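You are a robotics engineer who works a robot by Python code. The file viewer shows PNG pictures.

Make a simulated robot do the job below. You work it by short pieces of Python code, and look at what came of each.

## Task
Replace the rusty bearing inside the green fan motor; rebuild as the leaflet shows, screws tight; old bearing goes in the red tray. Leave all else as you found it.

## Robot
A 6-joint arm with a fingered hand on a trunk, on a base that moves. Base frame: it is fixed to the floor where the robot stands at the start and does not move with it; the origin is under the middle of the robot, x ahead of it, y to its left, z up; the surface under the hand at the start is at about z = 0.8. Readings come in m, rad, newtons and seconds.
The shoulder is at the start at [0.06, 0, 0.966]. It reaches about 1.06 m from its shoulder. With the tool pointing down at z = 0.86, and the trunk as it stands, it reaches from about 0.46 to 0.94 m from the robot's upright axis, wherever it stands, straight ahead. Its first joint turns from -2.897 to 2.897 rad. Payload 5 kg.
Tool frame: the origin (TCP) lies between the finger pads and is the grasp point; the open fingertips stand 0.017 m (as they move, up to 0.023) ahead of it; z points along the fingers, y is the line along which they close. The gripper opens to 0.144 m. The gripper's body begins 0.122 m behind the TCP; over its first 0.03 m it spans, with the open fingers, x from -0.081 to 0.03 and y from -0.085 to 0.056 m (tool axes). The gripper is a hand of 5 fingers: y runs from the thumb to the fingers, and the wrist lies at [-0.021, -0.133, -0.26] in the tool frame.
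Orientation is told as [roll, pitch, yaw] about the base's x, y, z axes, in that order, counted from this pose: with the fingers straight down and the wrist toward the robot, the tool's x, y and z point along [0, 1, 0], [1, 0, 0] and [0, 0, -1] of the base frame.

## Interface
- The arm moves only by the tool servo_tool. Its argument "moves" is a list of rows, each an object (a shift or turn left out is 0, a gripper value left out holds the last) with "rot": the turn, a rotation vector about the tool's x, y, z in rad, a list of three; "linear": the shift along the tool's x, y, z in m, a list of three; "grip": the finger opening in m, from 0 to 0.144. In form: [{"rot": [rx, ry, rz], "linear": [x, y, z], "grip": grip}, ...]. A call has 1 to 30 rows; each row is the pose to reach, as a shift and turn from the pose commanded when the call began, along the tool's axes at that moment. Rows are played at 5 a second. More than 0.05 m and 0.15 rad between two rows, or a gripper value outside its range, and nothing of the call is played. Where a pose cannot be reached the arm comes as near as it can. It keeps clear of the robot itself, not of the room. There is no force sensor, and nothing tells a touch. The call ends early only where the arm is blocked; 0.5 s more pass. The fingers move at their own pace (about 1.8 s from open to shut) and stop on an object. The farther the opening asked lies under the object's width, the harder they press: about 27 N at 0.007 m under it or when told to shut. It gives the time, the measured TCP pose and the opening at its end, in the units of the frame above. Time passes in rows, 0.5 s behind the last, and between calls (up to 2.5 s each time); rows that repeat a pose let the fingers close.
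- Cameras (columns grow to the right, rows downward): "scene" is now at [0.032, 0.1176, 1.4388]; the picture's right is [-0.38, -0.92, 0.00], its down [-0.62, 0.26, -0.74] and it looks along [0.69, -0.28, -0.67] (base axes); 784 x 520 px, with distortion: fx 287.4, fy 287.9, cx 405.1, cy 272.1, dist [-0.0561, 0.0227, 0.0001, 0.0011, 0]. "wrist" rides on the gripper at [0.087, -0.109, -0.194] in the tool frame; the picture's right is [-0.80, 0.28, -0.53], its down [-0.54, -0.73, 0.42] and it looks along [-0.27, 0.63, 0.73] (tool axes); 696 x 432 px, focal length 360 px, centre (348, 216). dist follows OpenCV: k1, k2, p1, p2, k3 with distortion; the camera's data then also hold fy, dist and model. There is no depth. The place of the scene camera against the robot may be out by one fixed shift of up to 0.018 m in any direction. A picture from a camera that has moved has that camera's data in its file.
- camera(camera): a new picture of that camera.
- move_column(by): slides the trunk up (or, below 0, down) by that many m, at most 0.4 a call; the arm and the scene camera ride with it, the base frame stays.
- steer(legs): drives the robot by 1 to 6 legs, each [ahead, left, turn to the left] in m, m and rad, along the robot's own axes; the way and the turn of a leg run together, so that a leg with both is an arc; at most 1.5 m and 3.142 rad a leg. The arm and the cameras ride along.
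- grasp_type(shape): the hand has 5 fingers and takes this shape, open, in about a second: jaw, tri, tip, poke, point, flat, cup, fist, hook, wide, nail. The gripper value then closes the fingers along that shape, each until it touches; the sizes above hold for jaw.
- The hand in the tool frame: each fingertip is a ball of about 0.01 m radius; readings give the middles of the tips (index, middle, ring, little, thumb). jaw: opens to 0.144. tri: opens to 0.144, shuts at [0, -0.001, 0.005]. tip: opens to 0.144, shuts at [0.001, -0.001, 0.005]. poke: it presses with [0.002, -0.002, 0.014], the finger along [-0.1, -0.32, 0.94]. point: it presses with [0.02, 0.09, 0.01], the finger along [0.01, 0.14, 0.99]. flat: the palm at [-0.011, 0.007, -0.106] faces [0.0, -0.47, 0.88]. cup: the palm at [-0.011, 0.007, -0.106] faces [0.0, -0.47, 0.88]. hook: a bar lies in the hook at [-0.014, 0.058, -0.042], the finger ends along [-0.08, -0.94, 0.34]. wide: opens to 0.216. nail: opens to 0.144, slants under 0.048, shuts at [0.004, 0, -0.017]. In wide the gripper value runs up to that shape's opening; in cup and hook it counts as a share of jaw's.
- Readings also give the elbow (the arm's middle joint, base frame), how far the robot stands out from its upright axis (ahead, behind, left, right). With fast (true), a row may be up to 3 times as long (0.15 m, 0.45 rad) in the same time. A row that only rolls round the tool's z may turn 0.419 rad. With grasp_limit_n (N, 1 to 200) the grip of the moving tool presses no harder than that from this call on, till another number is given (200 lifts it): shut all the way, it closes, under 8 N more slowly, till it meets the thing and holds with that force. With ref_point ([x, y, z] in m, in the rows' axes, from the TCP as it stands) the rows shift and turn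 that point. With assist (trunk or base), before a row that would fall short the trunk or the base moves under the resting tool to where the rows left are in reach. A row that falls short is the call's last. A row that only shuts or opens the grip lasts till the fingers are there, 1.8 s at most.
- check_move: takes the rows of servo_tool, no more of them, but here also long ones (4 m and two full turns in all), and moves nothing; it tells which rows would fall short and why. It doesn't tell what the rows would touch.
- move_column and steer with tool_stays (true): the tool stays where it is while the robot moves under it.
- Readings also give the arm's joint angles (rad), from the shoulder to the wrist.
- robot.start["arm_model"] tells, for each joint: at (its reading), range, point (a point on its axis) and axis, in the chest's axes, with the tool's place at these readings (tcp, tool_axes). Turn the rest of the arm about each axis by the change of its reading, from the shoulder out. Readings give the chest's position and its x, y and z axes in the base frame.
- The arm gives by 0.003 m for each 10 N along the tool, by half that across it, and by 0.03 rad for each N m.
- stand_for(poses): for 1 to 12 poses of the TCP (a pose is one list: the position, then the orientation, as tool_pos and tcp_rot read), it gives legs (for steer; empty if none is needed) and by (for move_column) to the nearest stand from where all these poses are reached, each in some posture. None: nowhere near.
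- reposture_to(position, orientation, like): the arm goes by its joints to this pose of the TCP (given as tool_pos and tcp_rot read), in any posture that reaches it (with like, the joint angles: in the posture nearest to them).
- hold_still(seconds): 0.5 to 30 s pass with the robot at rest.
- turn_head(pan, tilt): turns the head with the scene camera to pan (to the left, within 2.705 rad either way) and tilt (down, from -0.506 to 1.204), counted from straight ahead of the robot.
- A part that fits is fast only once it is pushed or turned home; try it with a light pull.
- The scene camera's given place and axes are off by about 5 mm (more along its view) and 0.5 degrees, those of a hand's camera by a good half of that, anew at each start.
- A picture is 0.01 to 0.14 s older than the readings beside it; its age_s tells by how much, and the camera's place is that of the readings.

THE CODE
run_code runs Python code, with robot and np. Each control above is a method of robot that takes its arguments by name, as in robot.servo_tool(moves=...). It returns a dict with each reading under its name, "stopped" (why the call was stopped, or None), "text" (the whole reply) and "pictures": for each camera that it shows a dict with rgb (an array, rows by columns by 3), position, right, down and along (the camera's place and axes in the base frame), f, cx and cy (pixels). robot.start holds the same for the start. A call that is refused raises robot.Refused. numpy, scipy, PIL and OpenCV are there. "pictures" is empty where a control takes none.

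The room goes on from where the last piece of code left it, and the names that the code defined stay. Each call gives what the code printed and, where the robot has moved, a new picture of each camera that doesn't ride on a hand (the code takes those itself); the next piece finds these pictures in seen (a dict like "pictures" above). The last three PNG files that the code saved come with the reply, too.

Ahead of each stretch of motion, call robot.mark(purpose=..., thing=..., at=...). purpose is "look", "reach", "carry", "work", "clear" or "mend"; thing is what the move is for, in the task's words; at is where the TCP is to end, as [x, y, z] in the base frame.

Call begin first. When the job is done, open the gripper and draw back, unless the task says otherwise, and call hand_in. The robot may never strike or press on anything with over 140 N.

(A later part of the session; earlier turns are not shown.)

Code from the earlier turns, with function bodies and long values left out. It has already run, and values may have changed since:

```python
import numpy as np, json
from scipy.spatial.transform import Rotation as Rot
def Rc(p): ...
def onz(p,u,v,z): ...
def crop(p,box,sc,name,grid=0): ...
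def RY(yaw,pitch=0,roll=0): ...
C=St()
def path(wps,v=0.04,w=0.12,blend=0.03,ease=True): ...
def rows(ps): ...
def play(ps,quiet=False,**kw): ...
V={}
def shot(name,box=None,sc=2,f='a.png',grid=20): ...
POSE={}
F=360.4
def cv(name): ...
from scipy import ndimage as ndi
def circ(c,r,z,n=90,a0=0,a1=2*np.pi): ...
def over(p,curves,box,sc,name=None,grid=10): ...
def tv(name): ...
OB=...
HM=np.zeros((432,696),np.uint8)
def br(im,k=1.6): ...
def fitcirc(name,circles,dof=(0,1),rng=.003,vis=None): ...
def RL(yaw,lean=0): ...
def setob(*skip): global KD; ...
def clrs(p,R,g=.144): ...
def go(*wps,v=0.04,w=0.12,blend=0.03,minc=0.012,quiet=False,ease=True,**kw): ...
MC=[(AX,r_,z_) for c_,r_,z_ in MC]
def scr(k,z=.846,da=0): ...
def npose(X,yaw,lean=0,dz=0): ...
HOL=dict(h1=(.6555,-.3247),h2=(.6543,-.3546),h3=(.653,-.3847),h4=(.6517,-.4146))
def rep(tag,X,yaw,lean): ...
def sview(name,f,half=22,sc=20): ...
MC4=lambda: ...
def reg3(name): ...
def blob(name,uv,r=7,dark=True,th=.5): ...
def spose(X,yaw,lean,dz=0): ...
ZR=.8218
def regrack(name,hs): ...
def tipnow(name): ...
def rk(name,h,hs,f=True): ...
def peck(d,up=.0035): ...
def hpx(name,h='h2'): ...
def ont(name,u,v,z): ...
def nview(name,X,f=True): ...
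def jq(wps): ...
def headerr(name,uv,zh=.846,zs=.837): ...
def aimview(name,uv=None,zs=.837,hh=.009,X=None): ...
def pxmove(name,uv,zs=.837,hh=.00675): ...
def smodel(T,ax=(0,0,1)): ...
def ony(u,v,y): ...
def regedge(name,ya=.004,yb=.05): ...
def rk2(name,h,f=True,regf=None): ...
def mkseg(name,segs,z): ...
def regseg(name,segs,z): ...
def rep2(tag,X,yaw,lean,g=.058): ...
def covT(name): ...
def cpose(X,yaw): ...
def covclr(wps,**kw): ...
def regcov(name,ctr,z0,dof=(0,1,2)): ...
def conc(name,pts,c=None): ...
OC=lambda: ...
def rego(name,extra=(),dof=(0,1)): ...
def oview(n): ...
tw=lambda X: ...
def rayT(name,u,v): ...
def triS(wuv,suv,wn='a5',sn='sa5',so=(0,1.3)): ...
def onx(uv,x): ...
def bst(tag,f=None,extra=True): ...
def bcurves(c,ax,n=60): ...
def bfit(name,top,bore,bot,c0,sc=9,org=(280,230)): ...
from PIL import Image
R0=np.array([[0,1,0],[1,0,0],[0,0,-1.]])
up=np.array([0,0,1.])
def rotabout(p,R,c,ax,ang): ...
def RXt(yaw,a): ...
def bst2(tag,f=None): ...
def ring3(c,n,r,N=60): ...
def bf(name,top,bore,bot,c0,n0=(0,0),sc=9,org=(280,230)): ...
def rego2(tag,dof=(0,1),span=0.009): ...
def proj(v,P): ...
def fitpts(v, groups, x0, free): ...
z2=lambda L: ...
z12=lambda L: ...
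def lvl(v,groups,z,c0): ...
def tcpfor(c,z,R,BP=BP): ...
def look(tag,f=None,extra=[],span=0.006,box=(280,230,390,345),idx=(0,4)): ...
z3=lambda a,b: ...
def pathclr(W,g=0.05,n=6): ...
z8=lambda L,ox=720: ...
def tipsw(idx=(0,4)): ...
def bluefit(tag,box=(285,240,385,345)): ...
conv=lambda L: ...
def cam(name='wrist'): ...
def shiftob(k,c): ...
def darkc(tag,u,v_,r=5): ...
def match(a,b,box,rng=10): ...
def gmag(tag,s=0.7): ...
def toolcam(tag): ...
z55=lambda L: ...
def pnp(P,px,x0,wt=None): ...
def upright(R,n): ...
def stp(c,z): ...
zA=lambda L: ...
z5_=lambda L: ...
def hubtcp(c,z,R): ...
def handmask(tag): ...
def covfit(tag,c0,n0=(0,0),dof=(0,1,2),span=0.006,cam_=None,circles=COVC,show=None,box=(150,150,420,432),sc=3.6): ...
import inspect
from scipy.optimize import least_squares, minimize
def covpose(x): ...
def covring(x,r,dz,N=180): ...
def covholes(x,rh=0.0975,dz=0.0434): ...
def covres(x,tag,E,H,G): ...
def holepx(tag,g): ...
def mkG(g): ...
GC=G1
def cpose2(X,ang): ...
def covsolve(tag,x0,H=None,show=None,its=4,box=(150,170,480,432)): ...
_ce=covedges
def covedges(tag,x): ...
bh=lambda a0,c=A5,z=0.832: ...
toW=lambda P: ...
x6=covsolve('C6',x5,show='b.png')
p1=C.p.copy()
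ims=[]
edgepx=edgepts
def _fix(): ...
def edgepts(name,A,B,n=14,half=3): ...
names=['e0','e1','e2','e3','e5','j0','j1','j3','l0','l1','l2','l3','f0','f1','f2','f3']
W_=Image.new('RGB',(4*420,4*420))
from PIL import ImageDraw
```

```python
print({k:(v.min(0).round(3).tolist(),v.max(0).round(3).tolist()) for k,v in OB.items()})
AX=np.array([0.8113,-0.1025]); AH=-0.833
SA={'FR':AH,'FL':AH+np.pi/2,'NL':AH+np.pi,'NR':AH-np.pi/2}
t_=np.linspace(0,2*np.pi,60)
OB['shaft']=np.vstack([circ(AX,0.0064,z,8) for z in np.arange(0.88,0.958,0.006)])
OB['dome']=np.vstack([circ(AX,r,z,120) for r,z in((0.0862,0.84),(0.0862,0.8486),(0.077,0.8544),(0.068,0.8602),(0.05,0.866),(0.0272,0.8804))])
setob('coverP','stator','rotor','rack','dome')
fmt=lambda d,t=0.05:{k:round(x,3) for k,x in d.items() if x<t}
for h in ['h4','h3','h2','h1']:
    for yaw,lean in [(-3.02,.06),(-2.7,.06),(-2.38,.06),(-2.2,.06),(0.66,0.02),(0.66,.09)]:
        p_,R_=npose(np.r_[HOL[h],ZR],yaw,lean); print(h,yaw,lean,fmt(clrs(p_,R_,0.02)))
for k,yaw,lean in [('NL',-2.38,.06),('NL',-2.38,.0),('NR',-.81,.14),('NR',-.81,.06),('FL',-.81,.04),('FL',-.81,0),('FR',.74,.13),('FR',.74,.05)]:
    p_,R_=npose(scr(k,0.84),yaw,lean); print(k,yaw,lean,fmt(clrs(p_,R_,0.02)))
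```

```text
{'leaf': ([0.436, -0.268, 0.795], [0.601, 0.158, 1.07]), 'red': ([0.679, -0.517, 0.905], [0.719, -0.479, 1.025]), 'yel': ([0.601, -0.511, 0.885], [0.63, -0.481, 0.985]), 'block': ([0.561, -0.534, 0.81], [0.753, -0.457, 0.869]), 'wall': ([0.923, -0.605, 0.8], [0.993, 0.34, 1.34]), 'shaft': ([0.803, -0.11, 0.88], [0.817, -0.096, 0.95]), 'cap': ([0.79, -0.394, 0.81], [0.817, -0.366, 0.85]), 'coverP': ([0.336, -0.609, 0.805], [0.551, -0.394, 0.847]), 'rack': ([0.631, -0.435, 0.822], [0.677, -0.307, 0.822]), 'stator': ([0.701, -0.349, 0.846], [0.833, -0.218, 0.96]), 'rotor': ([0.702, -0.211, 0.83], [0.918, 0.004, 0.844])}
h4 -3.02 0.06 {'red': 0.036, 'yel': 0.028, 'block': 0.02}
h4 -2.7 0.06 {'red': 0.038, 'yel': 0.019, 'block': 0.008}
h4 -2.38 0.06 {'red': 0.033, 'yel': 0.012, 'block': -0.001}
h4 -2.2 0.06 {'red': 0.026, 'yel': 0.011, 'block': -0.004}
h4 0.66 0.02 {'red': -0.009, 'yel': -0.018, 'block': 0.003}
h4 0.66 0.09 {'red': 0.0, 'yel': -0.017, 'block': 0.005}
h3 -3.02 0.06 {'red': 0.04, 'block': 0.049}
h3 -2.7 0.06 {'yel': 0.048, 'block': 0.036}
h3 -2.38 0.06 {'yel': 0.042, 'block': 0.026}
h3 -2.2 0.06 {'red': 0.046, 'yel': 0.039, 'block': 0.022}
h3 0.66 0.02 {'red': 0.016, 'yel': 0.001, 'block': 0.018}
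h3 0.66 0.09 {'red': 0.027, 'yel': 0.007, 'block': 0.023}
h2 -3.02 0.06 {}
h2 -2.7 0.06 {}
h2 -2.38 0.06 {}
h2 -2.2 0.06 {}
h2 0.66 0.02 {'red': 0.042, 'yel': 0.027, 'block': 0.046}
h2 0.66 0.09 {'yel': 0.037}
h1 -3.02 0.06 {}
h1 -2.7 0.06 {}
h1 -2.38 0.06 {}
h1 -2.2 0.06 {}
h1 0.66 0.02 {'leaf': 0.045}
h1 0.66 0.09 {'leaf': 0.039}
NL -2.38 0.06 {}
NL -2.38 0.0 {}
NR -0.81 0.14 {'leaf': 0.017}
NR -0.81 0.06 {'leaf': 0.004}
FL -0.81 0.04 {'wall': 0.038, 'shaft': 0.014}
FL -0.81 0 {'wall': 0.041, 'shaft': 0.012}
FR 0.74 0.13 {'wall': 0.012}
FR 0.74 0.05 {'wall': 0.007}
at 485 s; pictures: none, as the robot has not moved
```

```python
p1=C.p.copy(); R1=C.R.copy()
robot.mark(purpose='clear',thing='top cover',at=[round(p1[0],4),round(p1[1],4),0.875])
play([(np.r_[p1[:2],0.863],R1,0.052),(np.r_[p1[:2],0.8655],R1,0.056),(np.r_[p1[:2],0.867],R1,0.06),(np.r_[p1[:2],0.869],R1,0.064),(np.r_[p1[:2],0.872],R1,0.064),(np.r_[p1[:2],0.876],R1,0.064)])
shot('C8',f='a.png'); tipsw()
```

```text
t 486.7 pos [ 0.8146 -0.1012  0.877 ] rot [0.335, -0.02, -1.905] w 0.0617 err mm [ 0.6 -0.8  1. ] mrad [1.1 4.6 3.6] 
tips [[800.5, -140.7, 879.6], [822.2, -59.0, 881.7]] tool [[0.3, 42.0, -1.8], [-4.5, -42.2, -7.4]]
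at 487 s; pictures: scene, a.png
```

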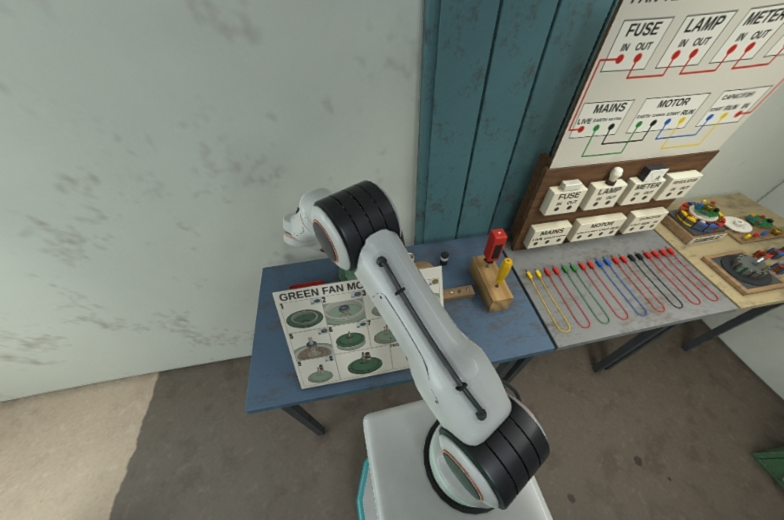

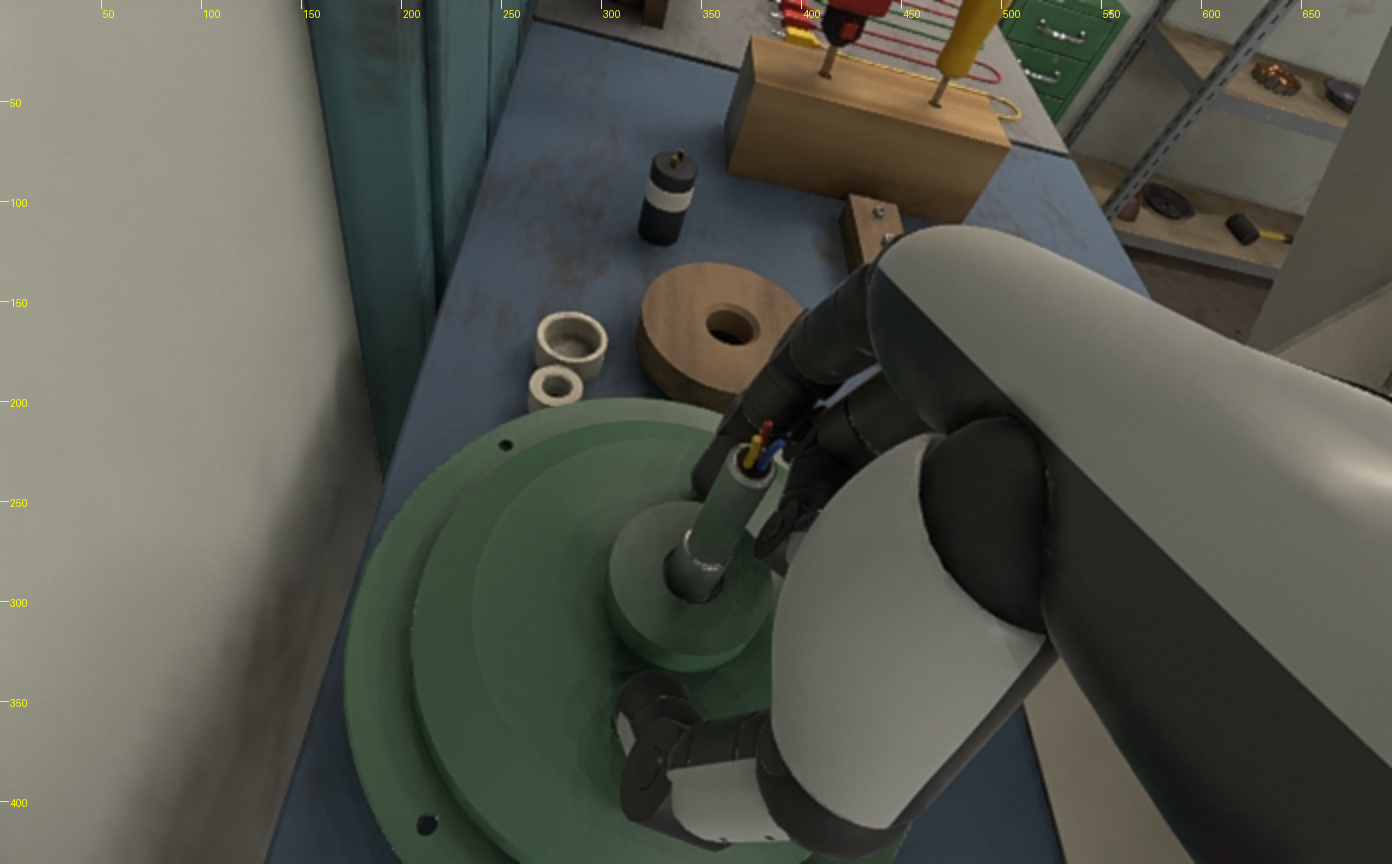

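```python
def geo(name,ctr=None,dof=(0,1)):
    """motor offset from AX in this picture (closed motor), by the cover's circles"""
    POSE.pop(name,None); c=AX if ctr is None else ctr
    D=fitcirc(name,[(c,.1067,.8386),(c,.0683,.8603),(c,.0274,.8802)],dof=dof); return -D
print(geo('C8',dof=(0,1,2))*1000, geo('C7',dof=(0,1,2))*1000)
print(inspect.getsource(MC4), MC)
X4=np.r_[HOL['h4'],ZR]
NP=np.array([0.0052,-0.0003,-0.004])
wps=[(np.array([0.8135,-0.1015,0.985]),RL(-1.93,-0.27),0.064),(np.array([0.74,-0.25,0.99]),RL(-2.45,-0.1),0.04),(np.array([0.675,-0.37,0.92]),RL(-2.95,0.04),0.02),(*npose(X4,-3.02,0.06,0.045),0.02),(*npose(X4,-3.02,0.06,0.013),0.02)]
pathclr(wps,0.05); ps=path(wps,0.04,0.12,0.03); print(len(ps)); print(robot.check_move(moves=rows(ps))['text'])
```

```text
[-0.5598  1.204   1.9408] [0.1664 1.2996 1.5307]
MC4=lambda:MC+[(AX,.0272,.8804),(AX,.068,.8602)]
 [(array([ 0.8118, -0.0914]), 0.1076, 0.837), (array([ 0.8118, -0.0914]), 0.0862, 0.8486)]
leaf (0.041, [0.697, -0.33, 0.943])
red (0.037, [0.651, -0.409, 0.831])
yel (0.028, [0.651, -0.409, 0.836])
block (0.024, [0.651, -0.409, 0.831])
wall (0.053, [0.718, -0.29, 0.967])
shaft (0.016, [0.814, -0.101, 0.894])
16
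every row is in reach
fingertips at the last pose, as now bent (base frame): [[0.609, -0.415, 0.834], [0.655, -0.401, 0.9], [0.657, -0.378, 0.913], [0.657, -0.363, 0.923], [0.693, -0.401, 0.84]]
at 487 s; pictures: scene
```

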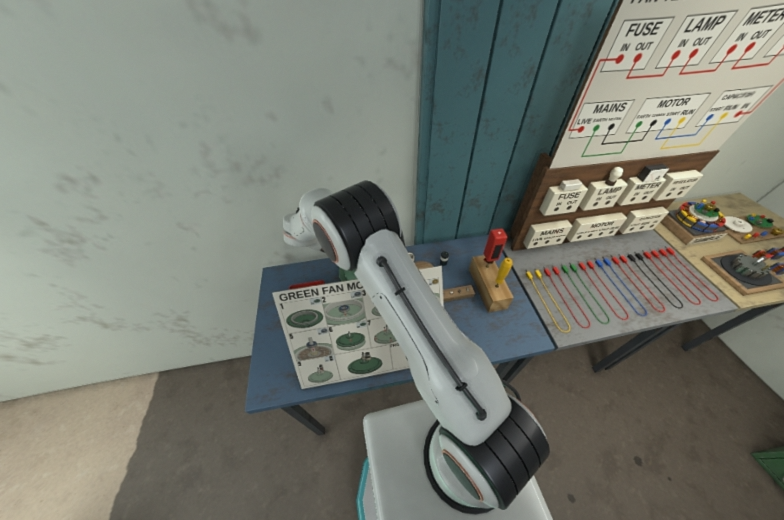

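```python
wps[0]=(np.array([0.8135,-0.1015,0.998]),RL(-1.93,-0.27),0.064)
robot.mark(purpose='reach',thing='screw',at=npose(X4,-3.02,0.06,0)[0].round(4).tolist())
go(*wps,v=0.04,w=0.12,blend=0.025)
shot('D0',f='a.png'); tipsw()
def aim(name,zs,hh0,hh1,f='b.png',box=(305,255,365,315)):
    p=cv(name);N=p['tp']+p['tR']@NP;print('N',N.round(4))
    br(over(p,[circ(N[:2],.004,zs+hh1,24),circ(N[:2],.004,zs+hh0,24),N],box,14,None,5),1.6).save(f)
aim('D0',ZR,0.0005,0.005)
```

```text
t 491.0 pos [ 0.6505 -0.4097  0.8319] rot [-0.056, -0.003, -3.02] w 0.0202 err mm [-0.2 -0.5  0.8] mrad [-4.3  2.5  0. ] 
tips [[629.9, -417.3, 848.1], [673.2, -411.0, 849.4]] tool [[4.1, 21.4, -16.4], [3.1, -22.3, -17.8]]
N [ 0.6509 -0.4145  0.8351]
at 491 s; pictures: scene, a.png, b.png
```

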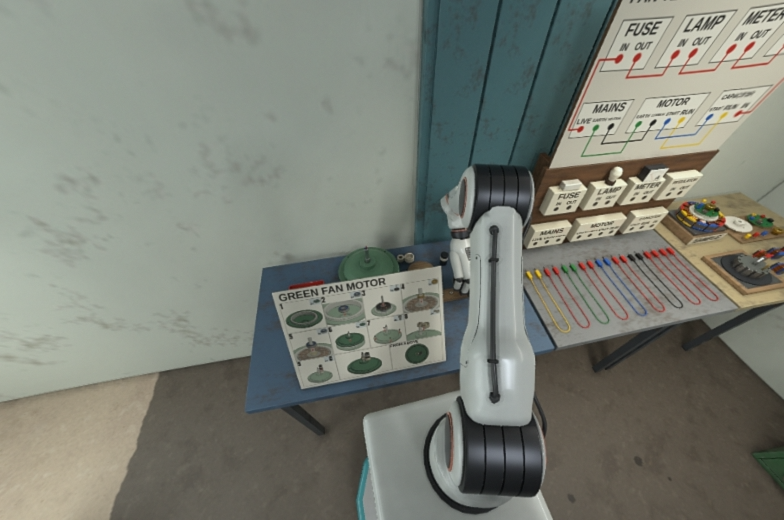

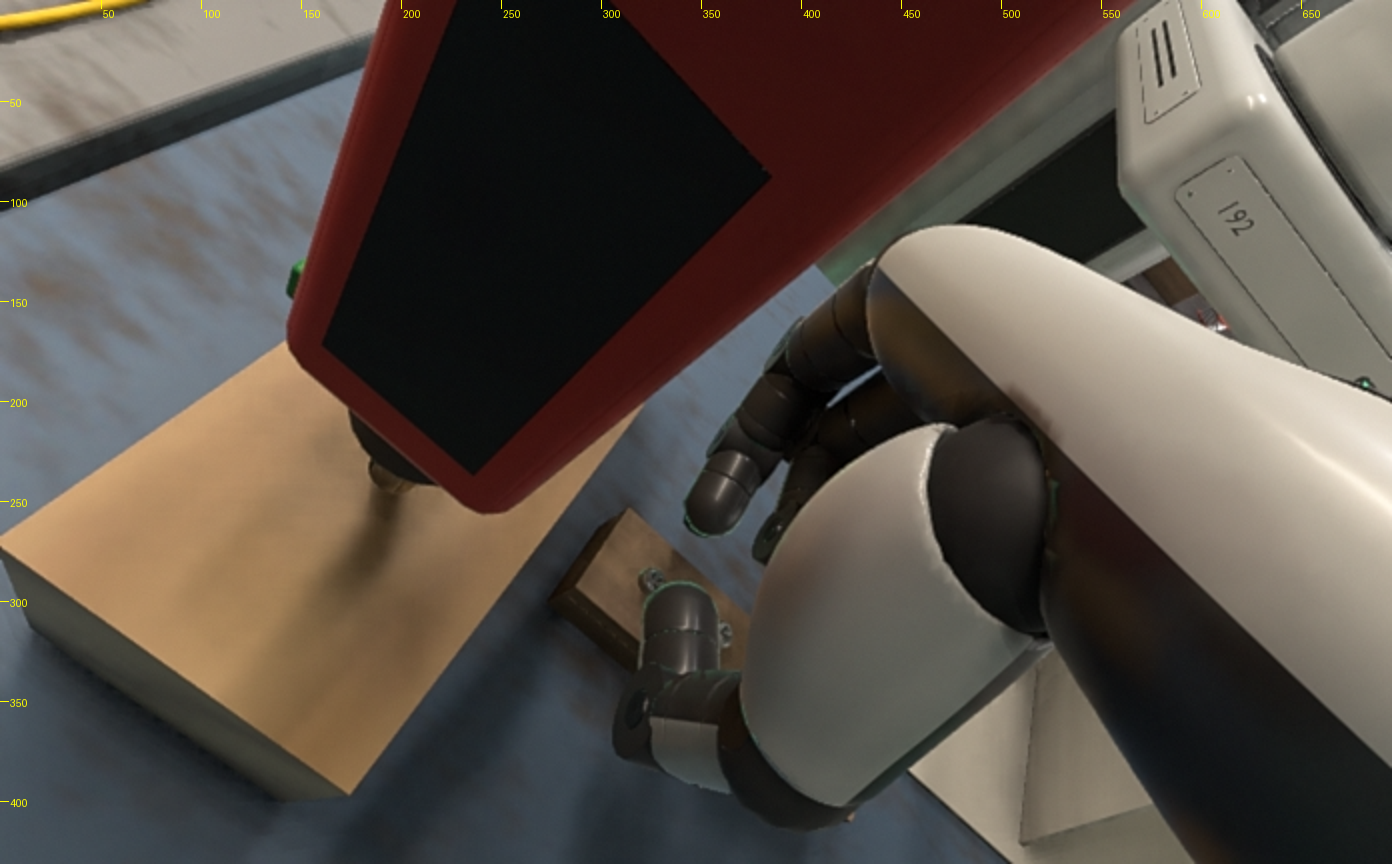

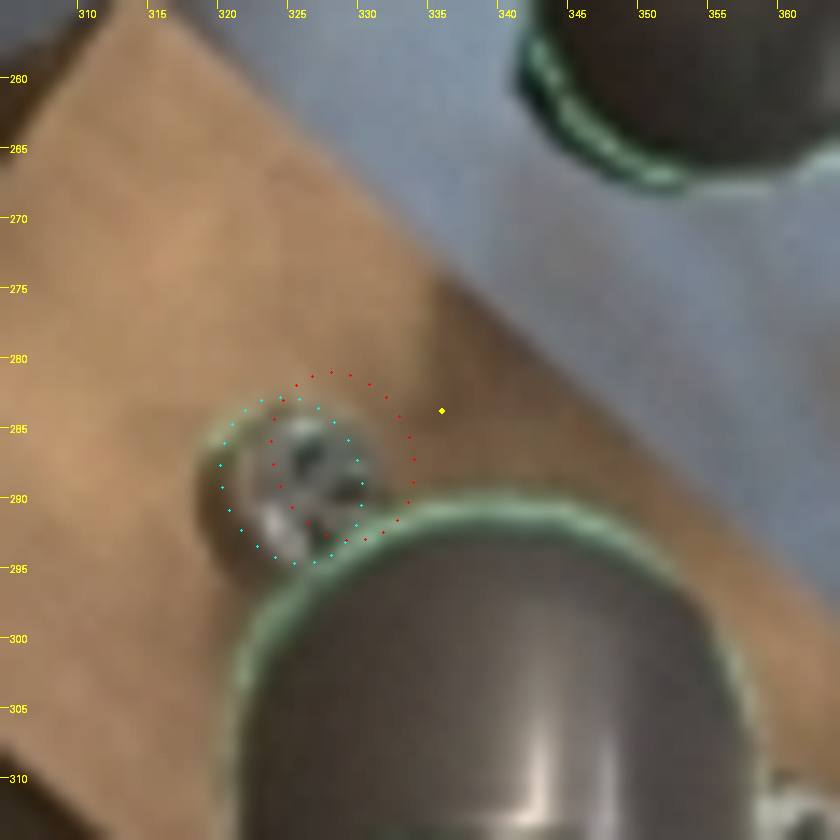

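```python
e=pxmove('D0',(325,289.7),ZR,0.00275)
p1=C.p+e; 
play([(np.r_[p1[:2],p1[2]+0.007],C.R,0.02),(np.r_[p1[:2],p1[2]+0.002],C.R,0.02),(np.r_[p1[:2],p1[2]-0.0005],C.R,0.02)])
shot('D1',f=None); tipsw(); aim('D1',ZR,0.0005,0.005)
```

```text
move [  2.1  -0.8 -13.3]
t 491.9 pos [ 0.6534 -0.4113  0.819 ] rot [-0.06, -0.003, -3.02] w 0.0202 err mm [ 0.6 -1.3  1.7] mrad [-0.4  3.   0. ] 
tips [[632.8, -418.9, 835.2], [676.1, -412.7, 836.5]] tool [[4.1, 21.4, -16.4], [3.1, -22.3, -17.8]]
N [ 0.6537 -0.4171  0.8224]
at 492 s; pictures: scene, b.png
```

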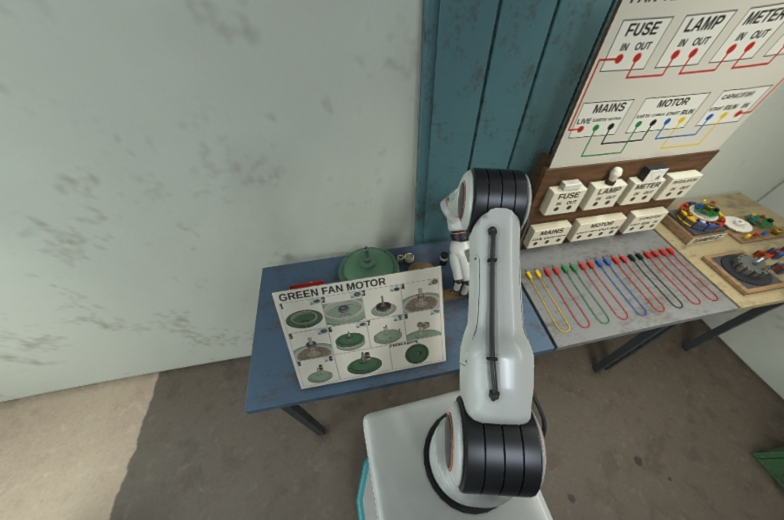

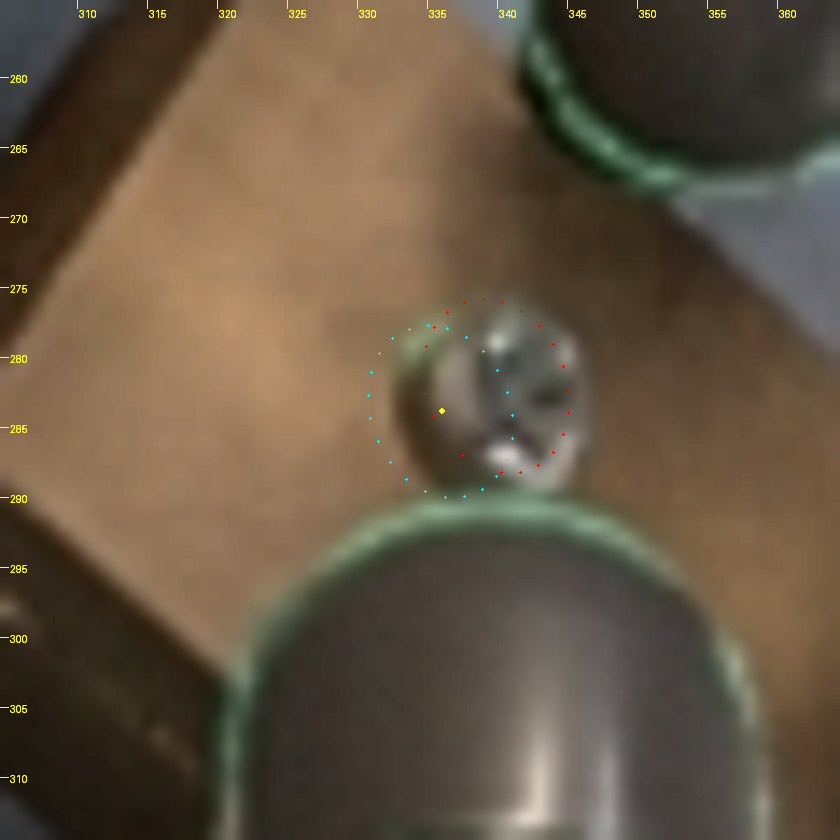

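```python
e=pxmove('D1',(339.3,283.3),ZR,0.00275)
p1=C.p+np.r_[e[:2]*0.8,-0.001]
play([(p1,C.R,0.02)]+[(p1,C.R,0.0)]*3,grasp_limit_n=5)
shot('D2',f=None); tipsw(); aim('D2',ZR,0.0005,0.005)
```

```text
move [-0.4  0.9 -0.6]
t 494.1 pos [ 0.6511 -0.4104  0.8185] rot [-0.06, -0.003, -3.02] w 0.0005 err mm [-1.4 -1.1  2.2] mrad [-0.4  3.   0. ] 
tips [[642.4, -417.2, 833.9], [664.7, -413.3, 836.1]] tool [[4.8, 9.5, -15.7], [3.5, -13.1, -17.9]]
N [ 0.6523 -0.4159  0.8222]
at 494 s; pictures: scene, b.png
```

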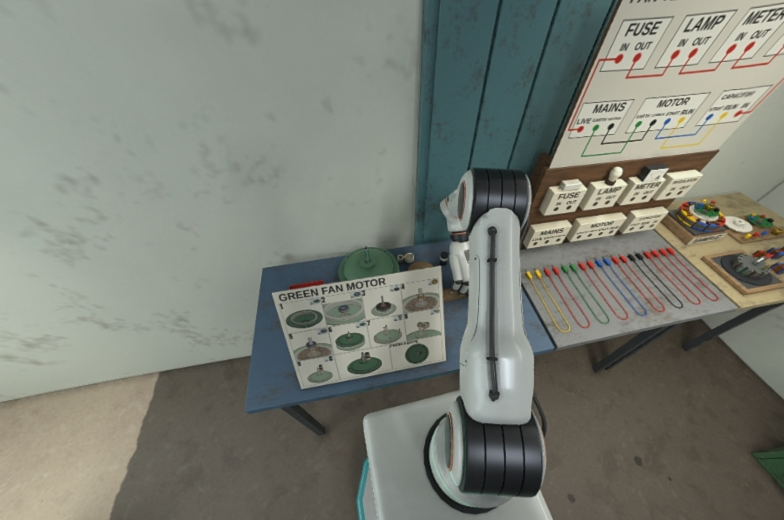

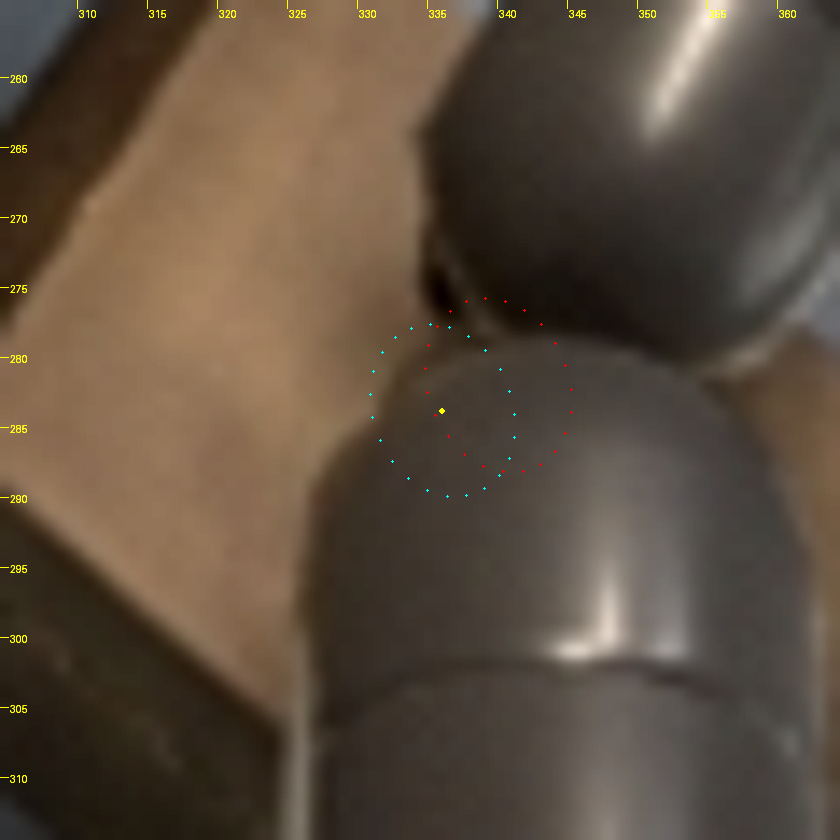

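```python
robot.mark(purpose='carry',thing='screw',at=npose(scr('NL',0.841),-2.38,0.06)[0].round(4).tolist())
p1=C.p.copy()
play([(p1+up*dz,C.R,0.0) for dz in (0.003,0.008,0.016,0.024)])
shot('D3',f=None); tipsw()
br(crop(V['D3'],(300,255,365,320),13,None,5),1.7).save('b.png')
```

```text
t 495.2 pos [ 0.6523 -0.4096  0.841 ] rot [-0.06, -0.001, -3.02] w 0.0004 err mm [-0.2 -0.3  0.7] mrad [-0.1  1.   0. ] 
tips [[644.6, -416.9, 856.6], [665.9, -412.5, 858.6]] tool [[5.4, 8.5, -15.9], [3.5, -13.1, -17.9]]
at 495 s; pictures: scene, b.png
```

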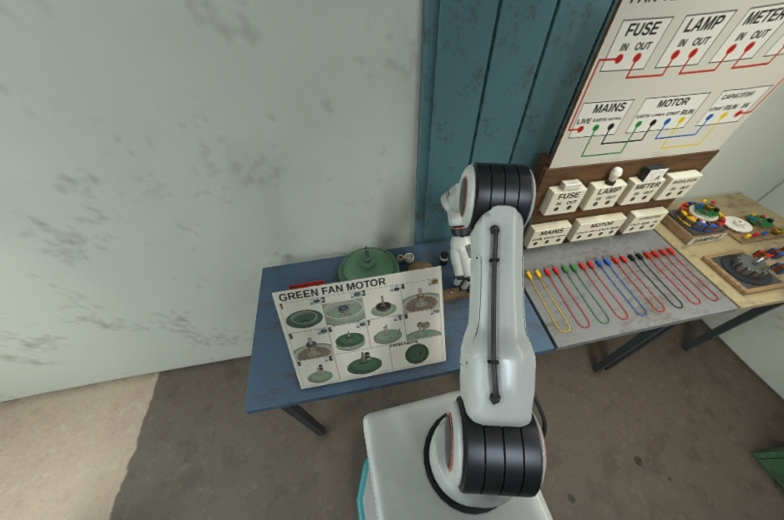

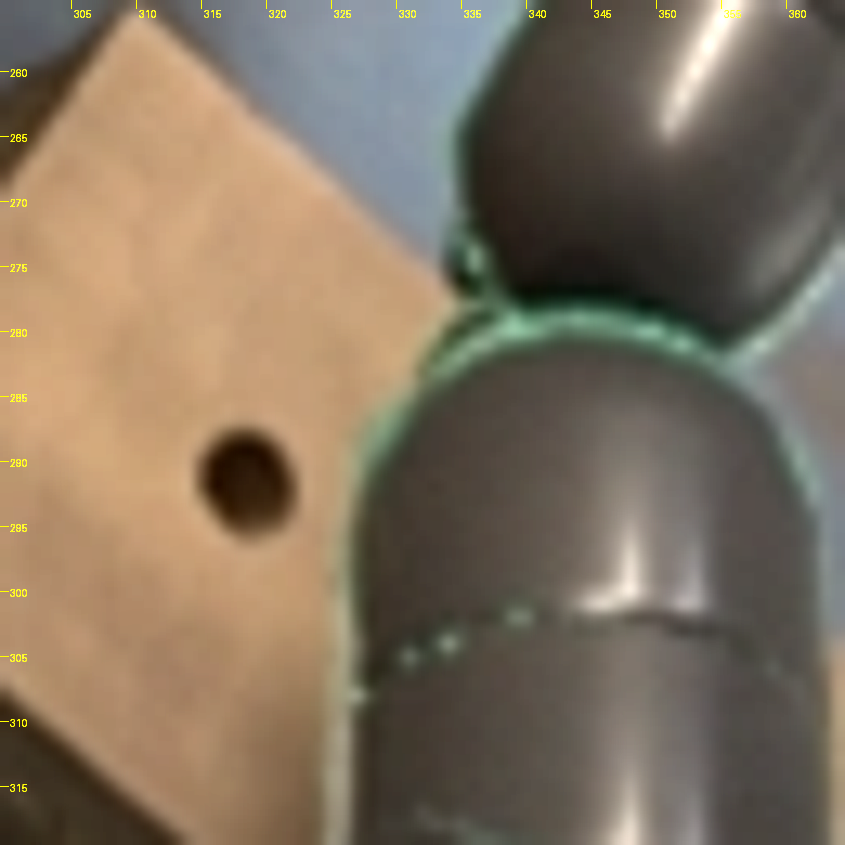

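```python
def avgshot(name,n=4):
    p=shot(name,f=None); ims=[p['rgb'].astype(float)]+[cam()['rgb'].astype(float) for _ in range(n-1)]; p['rgb']=np.mean(ims,0).round().astype(np.uint8); return p
avgshot('D3b')
hp=darkc('D3b',318,291.5,7); v=cv('D3b'); Hw=onz(v,*hp,ZR); print(hp,Hw)
for t in ['D2','D3b']:
    vv=cv(t); 
    print(t,'axis in tool at z=+4mm',[ (vv['tR'].T@(np.r_[Hw[:2],vv['tp'][2]-0.004]-vv['tp'])*1000).round(1)])
for u in [(328,288.5),(329.5,288.5),(330,287)]: print(u,(ony(*u,-0.0015)*1000).round(1))
v=tv('D3b')
def screwm(tip,ax,L=0.0095):
    tip=np.array(tip);return [ring3(tip,ax,0.002,16),ring3(tip+ax*L,ax,0.004,24),ring3(tip+ax*(L+0.0045),ax,0.004,24)]
axT=C.R.T@up
a=br(over(v,screwm([0.0058,-0.0015,0.004],axT),(318,268,348,298),24,None,5),1.7)
b=br(crop(V['D3b'],(318,268,348,298),24,None,5),1.7); c_=br(crop(V['l0'],(318,268,348,298),24,None,5),1.7)
W_=Image.new('RGB',(2160,720));W_.paste(a,(0,0));W_.paste(b,(720,0));W_.paste(c_,(1440,0));W_.save('b.png')
```

```text
(318.5025057092109, 291.4613993910175) [ 0.6522 -0.4142  0.8218]
D2 axis in tool at z=+4mm [array([ 3.9, -0.4,  3.8])]
D3b axis in tool at z=+4mm [array([5.4, 0.4, 3.7])]
(328, 288.5) [ 5.9 -1.5  4.5]
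(329.5, 288.5) [ 5.4 -1.5  3.5]
(330, 287) [ 6.2 -1.5  1.4]
at 495 s; pictures: none, as the robot has not moved
```

View /workdir/runs/start0/b.png

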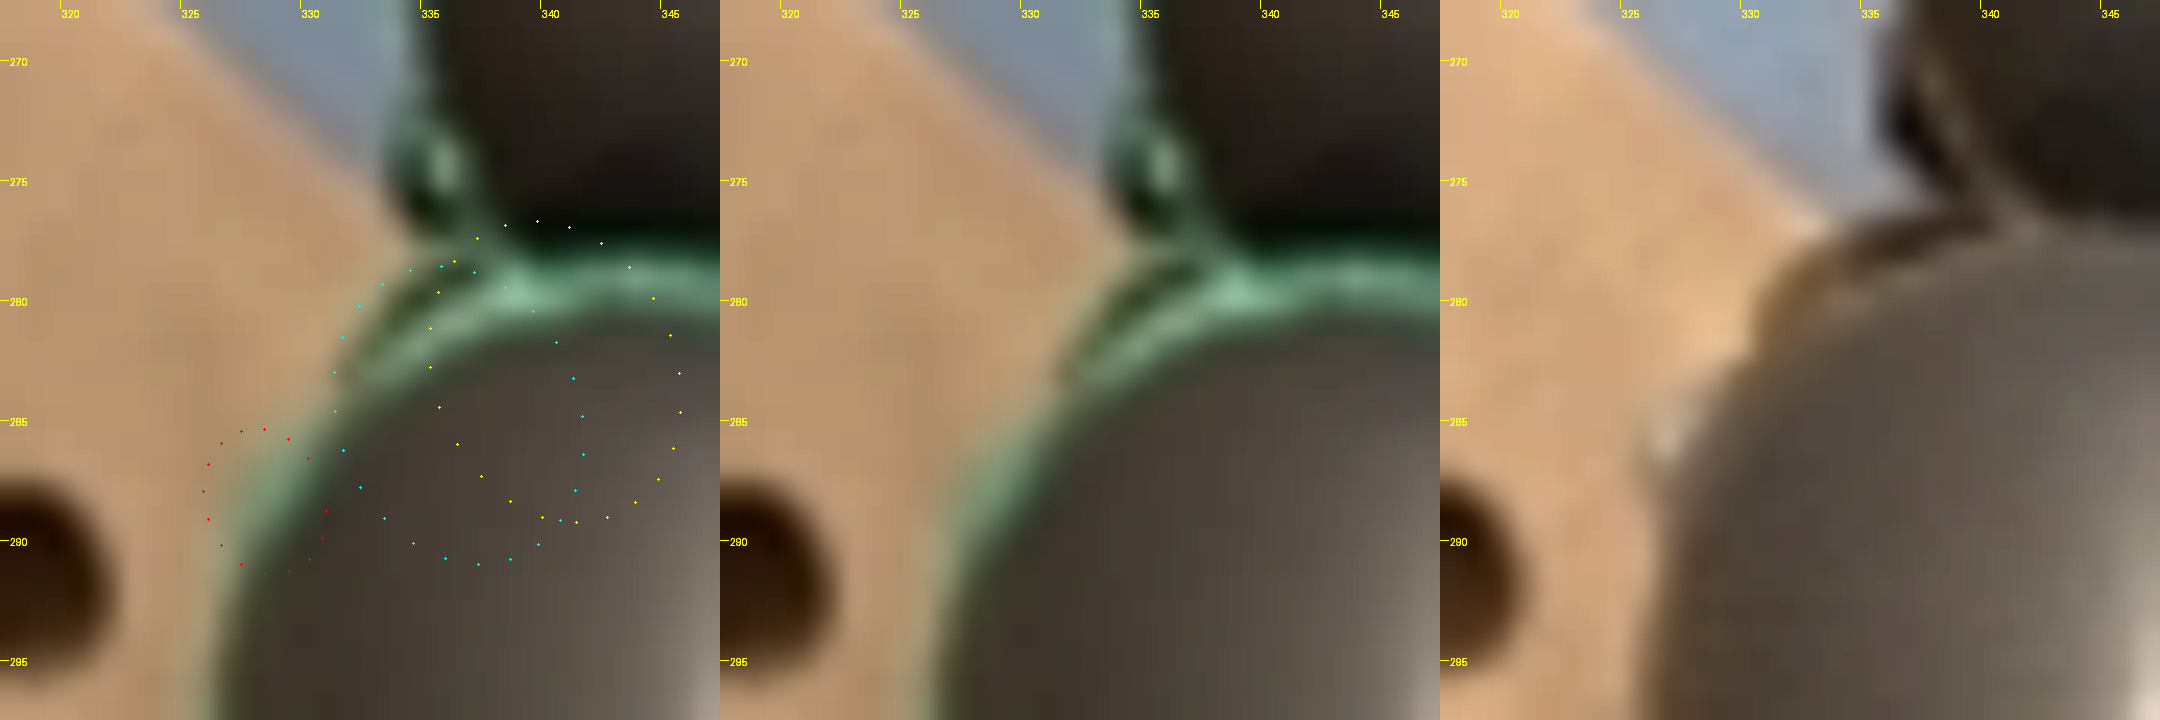

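```python
ZF=0.8378
def hole(k): return np.r_[AX+0.0975*np.array([np.cos(SA[k]),np.sin(SA[k])]),ZF]
STIP=np.array([0.0054,-0.0013,0.004])
setob('coverP','stator','rotor','rack')
X=hole('NL')
wps=[(C.p+[0.002,0.006,0.04],C.R,0.0),(np.array([0.69,-0.27,0.915]),RL(-2.75,0.06),0.0),(np.array([0.715,-0.10,0.915]),RL(-2.45,0.06),0.0),(*spose(X,-2.38,0.06,0.04),0.0),(*spose(X,-2.38,0.06,0.010),0.0)]
pathclr(wps,0.01); ps=path(wps,0.04,0.12,0.03); print(len(ps)); print(robot.check_move(moves=rows(ps))['text'])
go(*wps,v=0.04,w=0.12,blend=0.025,minc=0.002)
def holeview(name,uv=None,f='b.png',box=(305,262,355,312)):
    p=cv(name);T=p['tp']+p['tR']@STIP
    cur=[circ(T[:2],.0029,ZF,24),tipm(p)]
    br(over(p,cur,box,16,None,5),1.9).save(f);print('tip',T.round(4),'px under tip',proj(p,np.r_[T[:2],ZF]).round(1))
    return T
def tipm(p): return ring3(STIP,p['tR'].T@up,0.002,12)@p['tR'].T+p['tp']
shot('D4',f='a.png'); tipsw(); T=holeview('D4')
```

```text
leaf (0.043, [0.684, -0.292, 0.909])
red (0.037, [0.653, -0.408, 0.847])
yel (0.029, [0.653, -0.408, 0.847])
block (0.03, [0.653, -0.408, 0.847])
wall (0.056, [0.741, -0.028, 0.857])
shaft (0.048, [0.711, -0.128, 0.915])
dome (0.007, [0.741, -0.028, 0.852])
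13
every row is in reach
fingertips at the last pose, as now bent (base frame): [[0.74, -0.038, 0.869], [0.74, -0.019, 0.935], [0.725, -0.001, 0.945], [0.716, 0.012, 0.955], [0.753, -0.022, 0.871]]
t 498.9 pos [ 0.7414 -0.0284  0.8532] rot [-0.063, -0.005, -2.38] w 0.0004 err mm [ 0.2 -0.9  1.1] mrad [-1.3  5.7 -0. ] 
tips [[739.7, -38.8, 868.8], [754.1, -22.6, 870.8]] tool [[5.4, 8.5, -15.9], [3.5, -13.1, -17.9]]
tip [ 0.7466 -0.0319  0.8487] px under tip [[320.3 292.4]]
at 499 s; pictures: scene, a.png, b.png
```

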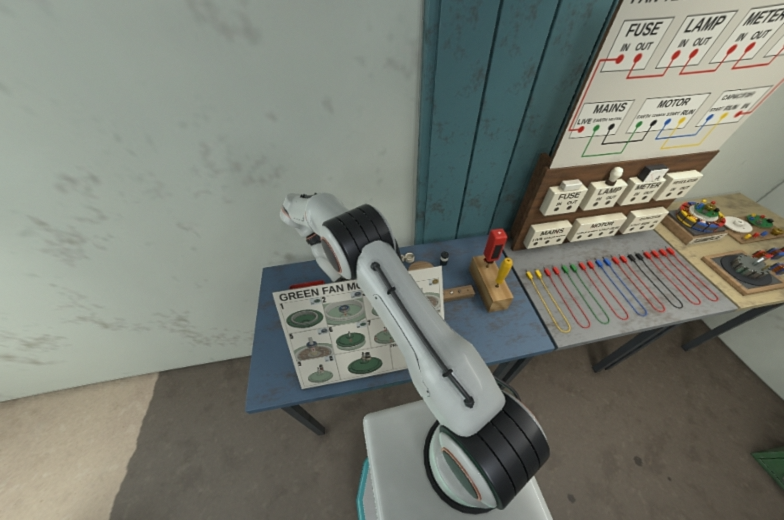

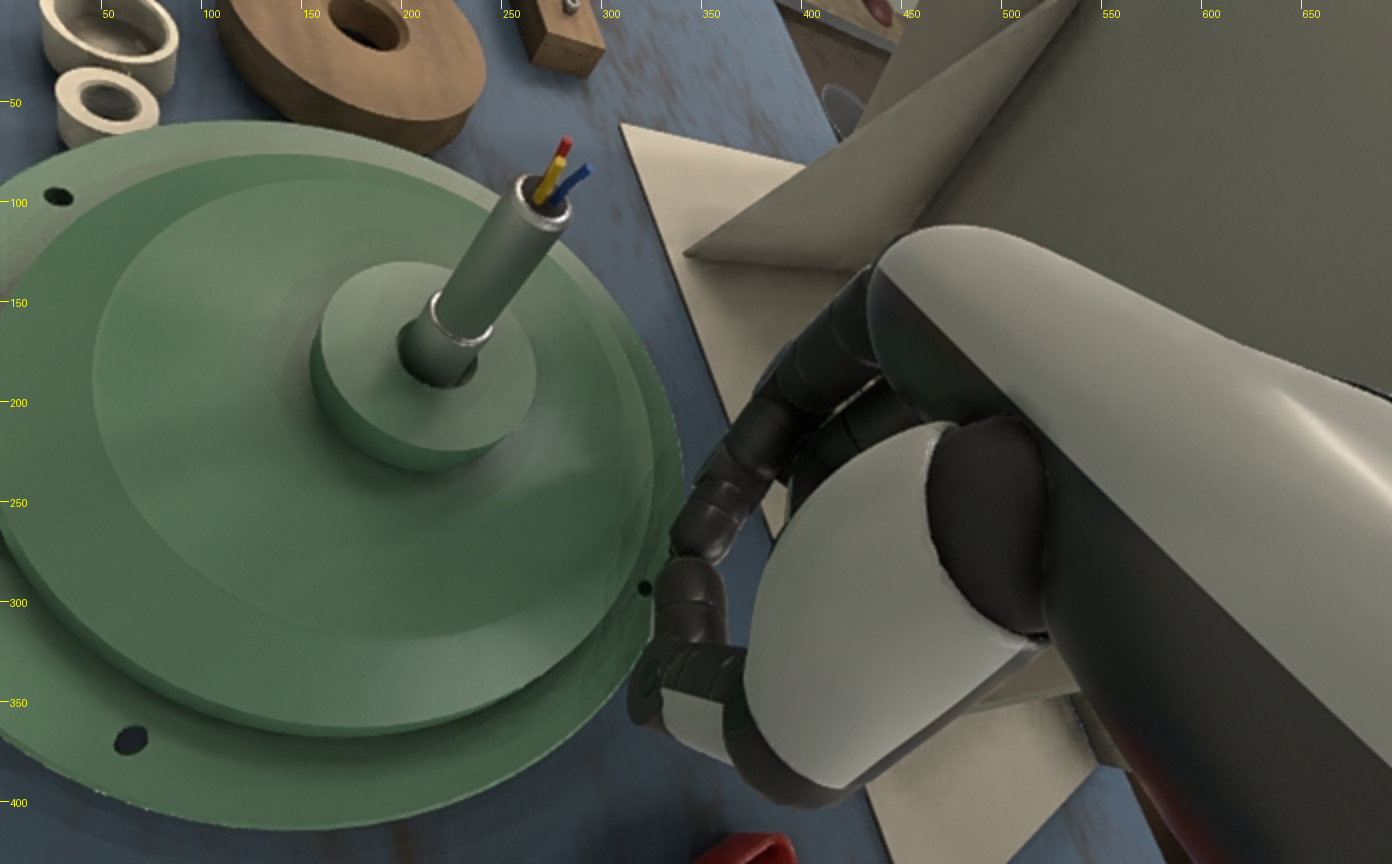

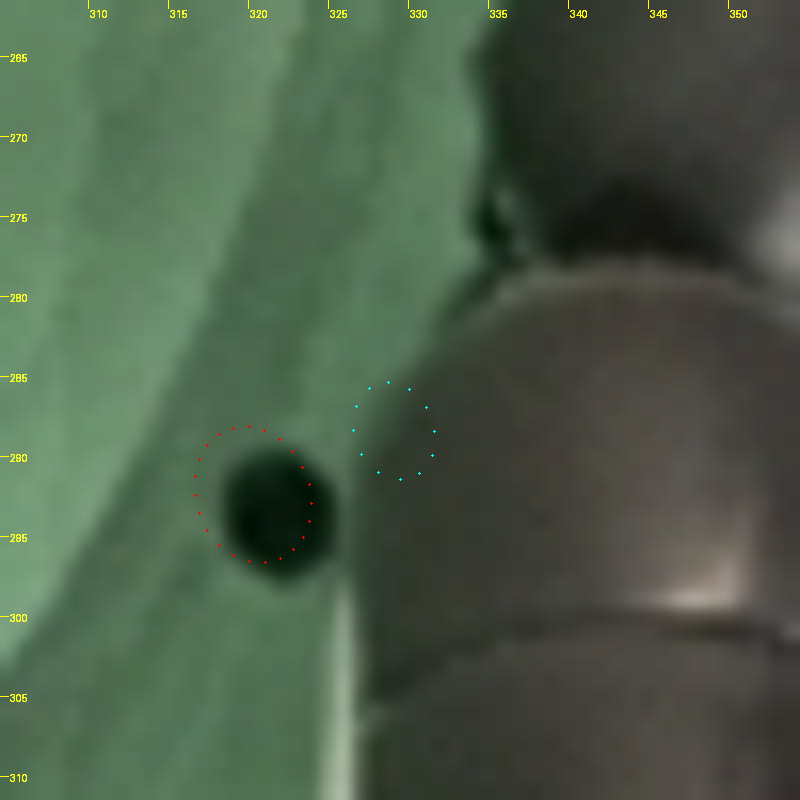

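```python
ZH=0.8802; ZF=ZH-GC['fl'][1]
def motfit(name,holes=(),show=None,its=3,box=(0,0,696,432),sc=2):
    """fit centre/height (and hole angle) of the closed motor in this picture; returns x=(cx,cy,hubz,ang)"""
    POSE.pop(name,None); v=cv(name); x=np.r_[AX,ZH,AH]; hm=ndi.maximum_filter(HM.astype(np.uint8),9)
    g=V[name]['rgb'].astype(float); green=(g[...,1]>g[...,0]*1.1)&(g[...,1]>g[...,2]*1.05); green=ndi.maximum_filter(green,5)
    cs=[GC['fl'],GC['c2'],GC['hub']]; H=np.array(holes,float).reshape(-1,2)
    hw=lambda x:np.array([np.r_[x[:2]+0.0975*np.array([np.cos(a),np.sin(a)]),x[2]-GC['fl'][1]] for a in x[3]+np.arange(4)*np.pi/2])
    for it in range(its):
        E=[]
        for r,dz in cs:
            P=circ(x[:2],r,x[2]-dz,240 if r>.05 else 90); uv=proj(v,P); e,s,n=edgepx(name,uv,half=3.5 if it==0 else 2.0)
            u=np.clip(uv.round().astype(int),0,[695,431])
            m=(uv[:,0]>5)&(uv[:,0]<690)&(uv[:,1]>5)&(uv[:,1]<426)&(hm[u[:,1],u[:,0]]==0)&green[u[:,1],u[:,0]]&(s>2.5)
            if r>0.1:
                d=v['position'][:2]-x[:2]; rad=(P[:,:2]-x[:2])/r; los=v['position']-P
                m&=((rad*los[:,:2]).sum(1)/los[:,2]<0.1)   # side wall of the flange not in view
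            E.append(e[m])
        def f(y):
            res=[]
            for (r,dz),e in zip(cs,E):
                d=np.c_[(e[:,0]-347.5)/F,(e[:,1]-215.5)/F,np.ones(len(e))]@Rc(v).T; t=(y[2]-dz-v['position'][2])/d[:,2]
                P=v['position']+d*t[:,None]; res.append((np.linalg.norm(P[:,:2]-y[:2],axis=1)-r)/t*F*0.6)
            Q=proj(v,hw(y))
            for h in H: res.append((Q[np.argmin(np.linalg.norm(Q-h,axis=1))]-h)*3)
            res.append([(y[3]-AH)*20,(y[2]-ZH)*500])
            return np.concatenate(res)
        o=least_squares(f,x,loss='soft_l1',f_scale=0.3,x_scale=[1e-3,1e-3,1e-3,.01]);x=o.x
    print(name,'motor',x.round(4),'rms %.2f'%np.sqrt(np.mean(o.fun**2)),[len(e) for e in E],'hole res',(o.fun[-2-2*len(H):-2]/3).round(2))
    if show: br(over(v,[circ(x[:2],r,x[2]-dz,120) for r,dz in cs]+[hw(x)],box,sc,None,50),1.4).save(show)
    return x
hs=[darkc('D4',29,98,10),darkc('D4',65,369,12),(321.9,293.6)];print(hs)
xm=motfit('D4',hs,show='b.png')
zf=xm[2]-GC['fl'][1]; v=cv('D4'); Hw=onz(v,321.9,293.6,zf); T=v['tp']+v['tR']@STIP; print(zf,Hw,((Hw-T)*1000).round(1))
```

```text
[(29.053747534516766, 98.06883981403212), (65.48174964822529, 369.39414609599953), (321.9, 293.6)]
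D4 motor [ 0.8114 -0.1026  0.8796 -0.8303] rms 0.45 [85, 171, 82] hole res [-0.31 -0.22 -0.06  0.7   0.43  0.18]
0.8381142927110312 [ 0.7459 -0.0308  0.8381] [ -0.7   1.1 -10.6]
at 499 s; pictures: b.png
```

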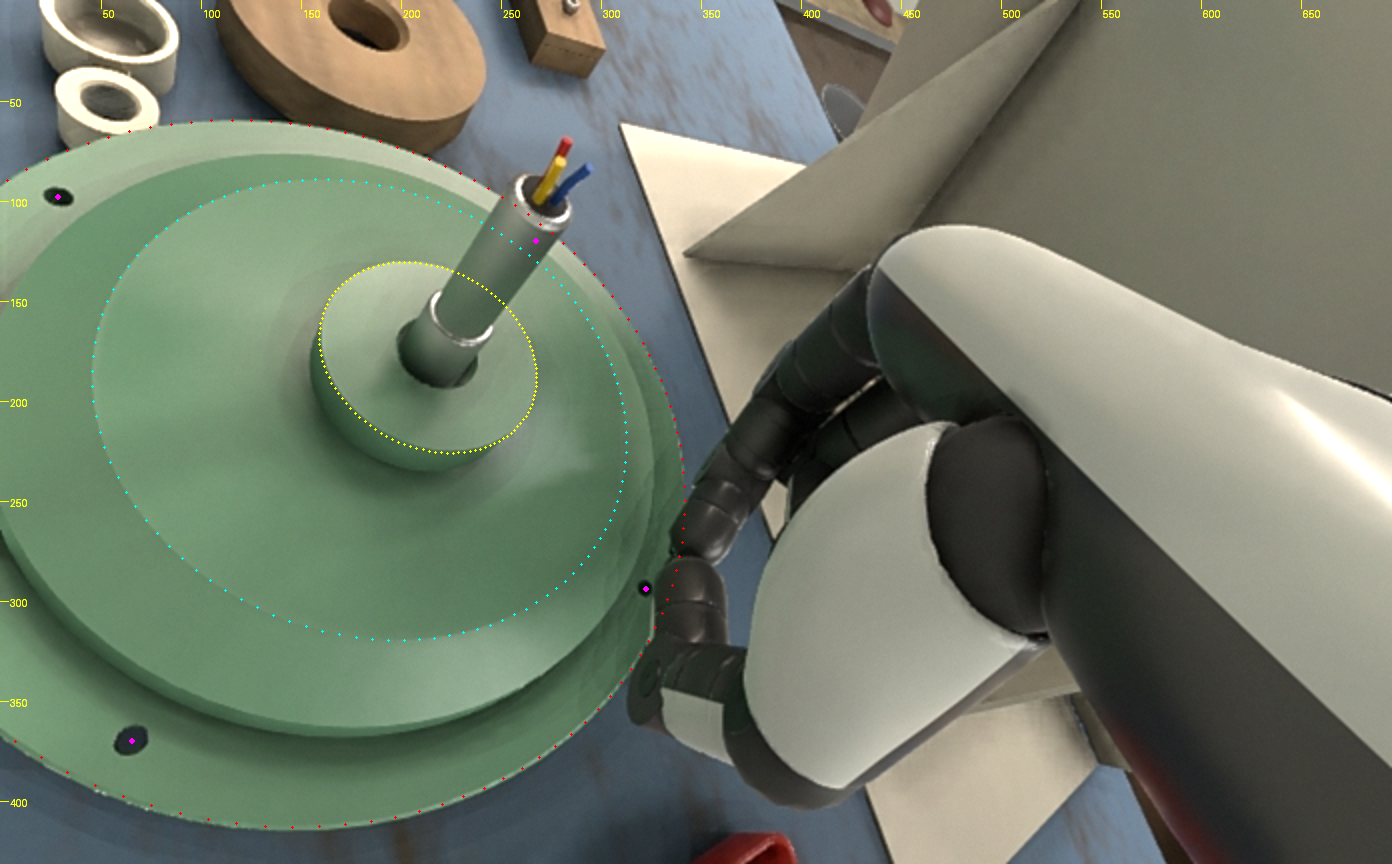

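```python
def holeof(x,k): 
    a=x[3]+{'FR':0,'FL':1,'NL':2,'NR':3}[k]*np.pi/2; return np.r_[x[:2]+0.0975*np.array([np.cos(a),np.sin(a)]),x[2]-GC['fl'][1]]
BI=Hw-holeof(xm,'NL'); print(BI*1000)
d=Hw-T; p1=C.p+d
play([(p1+up*0.006,C.R,0.0),(p1+up*0.002,C.R,0.0)])
shot('D5',f=None)
def seenholes(name,x,ks,r=11):
    v=cv(name);return [darkc(name,*proj(v,holeof(x,k))[0],r) for k in ks]
xm5=motfit('D5',seenholes('D5',xm,['FR','FL']))
def tiperr(name,x,k,f='b.png',box=(310,268,346,304)):
    v=cv(name);T=v['tp']+v['tR']@STIP;H=holeof(x,k)+BI;print('hole-tip',((H-T)*1000).round(1),(np.array(C.last['fingertips'])[[0,4]]*1000).round(1).tolist())
    if f: br(over(v,[circ(H[:2],.0029,H[2],24),tipm(v)],box,22,None,5),2.2).save(f)
    return H-T
d=tiperr('D5',xm5,'NL')
```

```text
[ 0.2866 -0.2101  0.    ]
t 499.6 pos [ 0.7393 -0.0279  0.8439] rot [-0.063, -0.005, -2.38] w 0.0004 err mm [-1.3 -1.5  0.4] mrad [-1.3  5.7 -0. ] 
D5 motor [ 0.8105 -0.1021  0.8803 -0.8319] rms 0.42 [82, 160, 82] hole res [-0.13 -0.36 -0.02 -0.  ]
hole-tip [ 1.   0.1 -0.6] [[5.4, 8.5, -15.9], [3.5, -13.1, -17.9]]
at 500 s; pictures: scene, b.png
```

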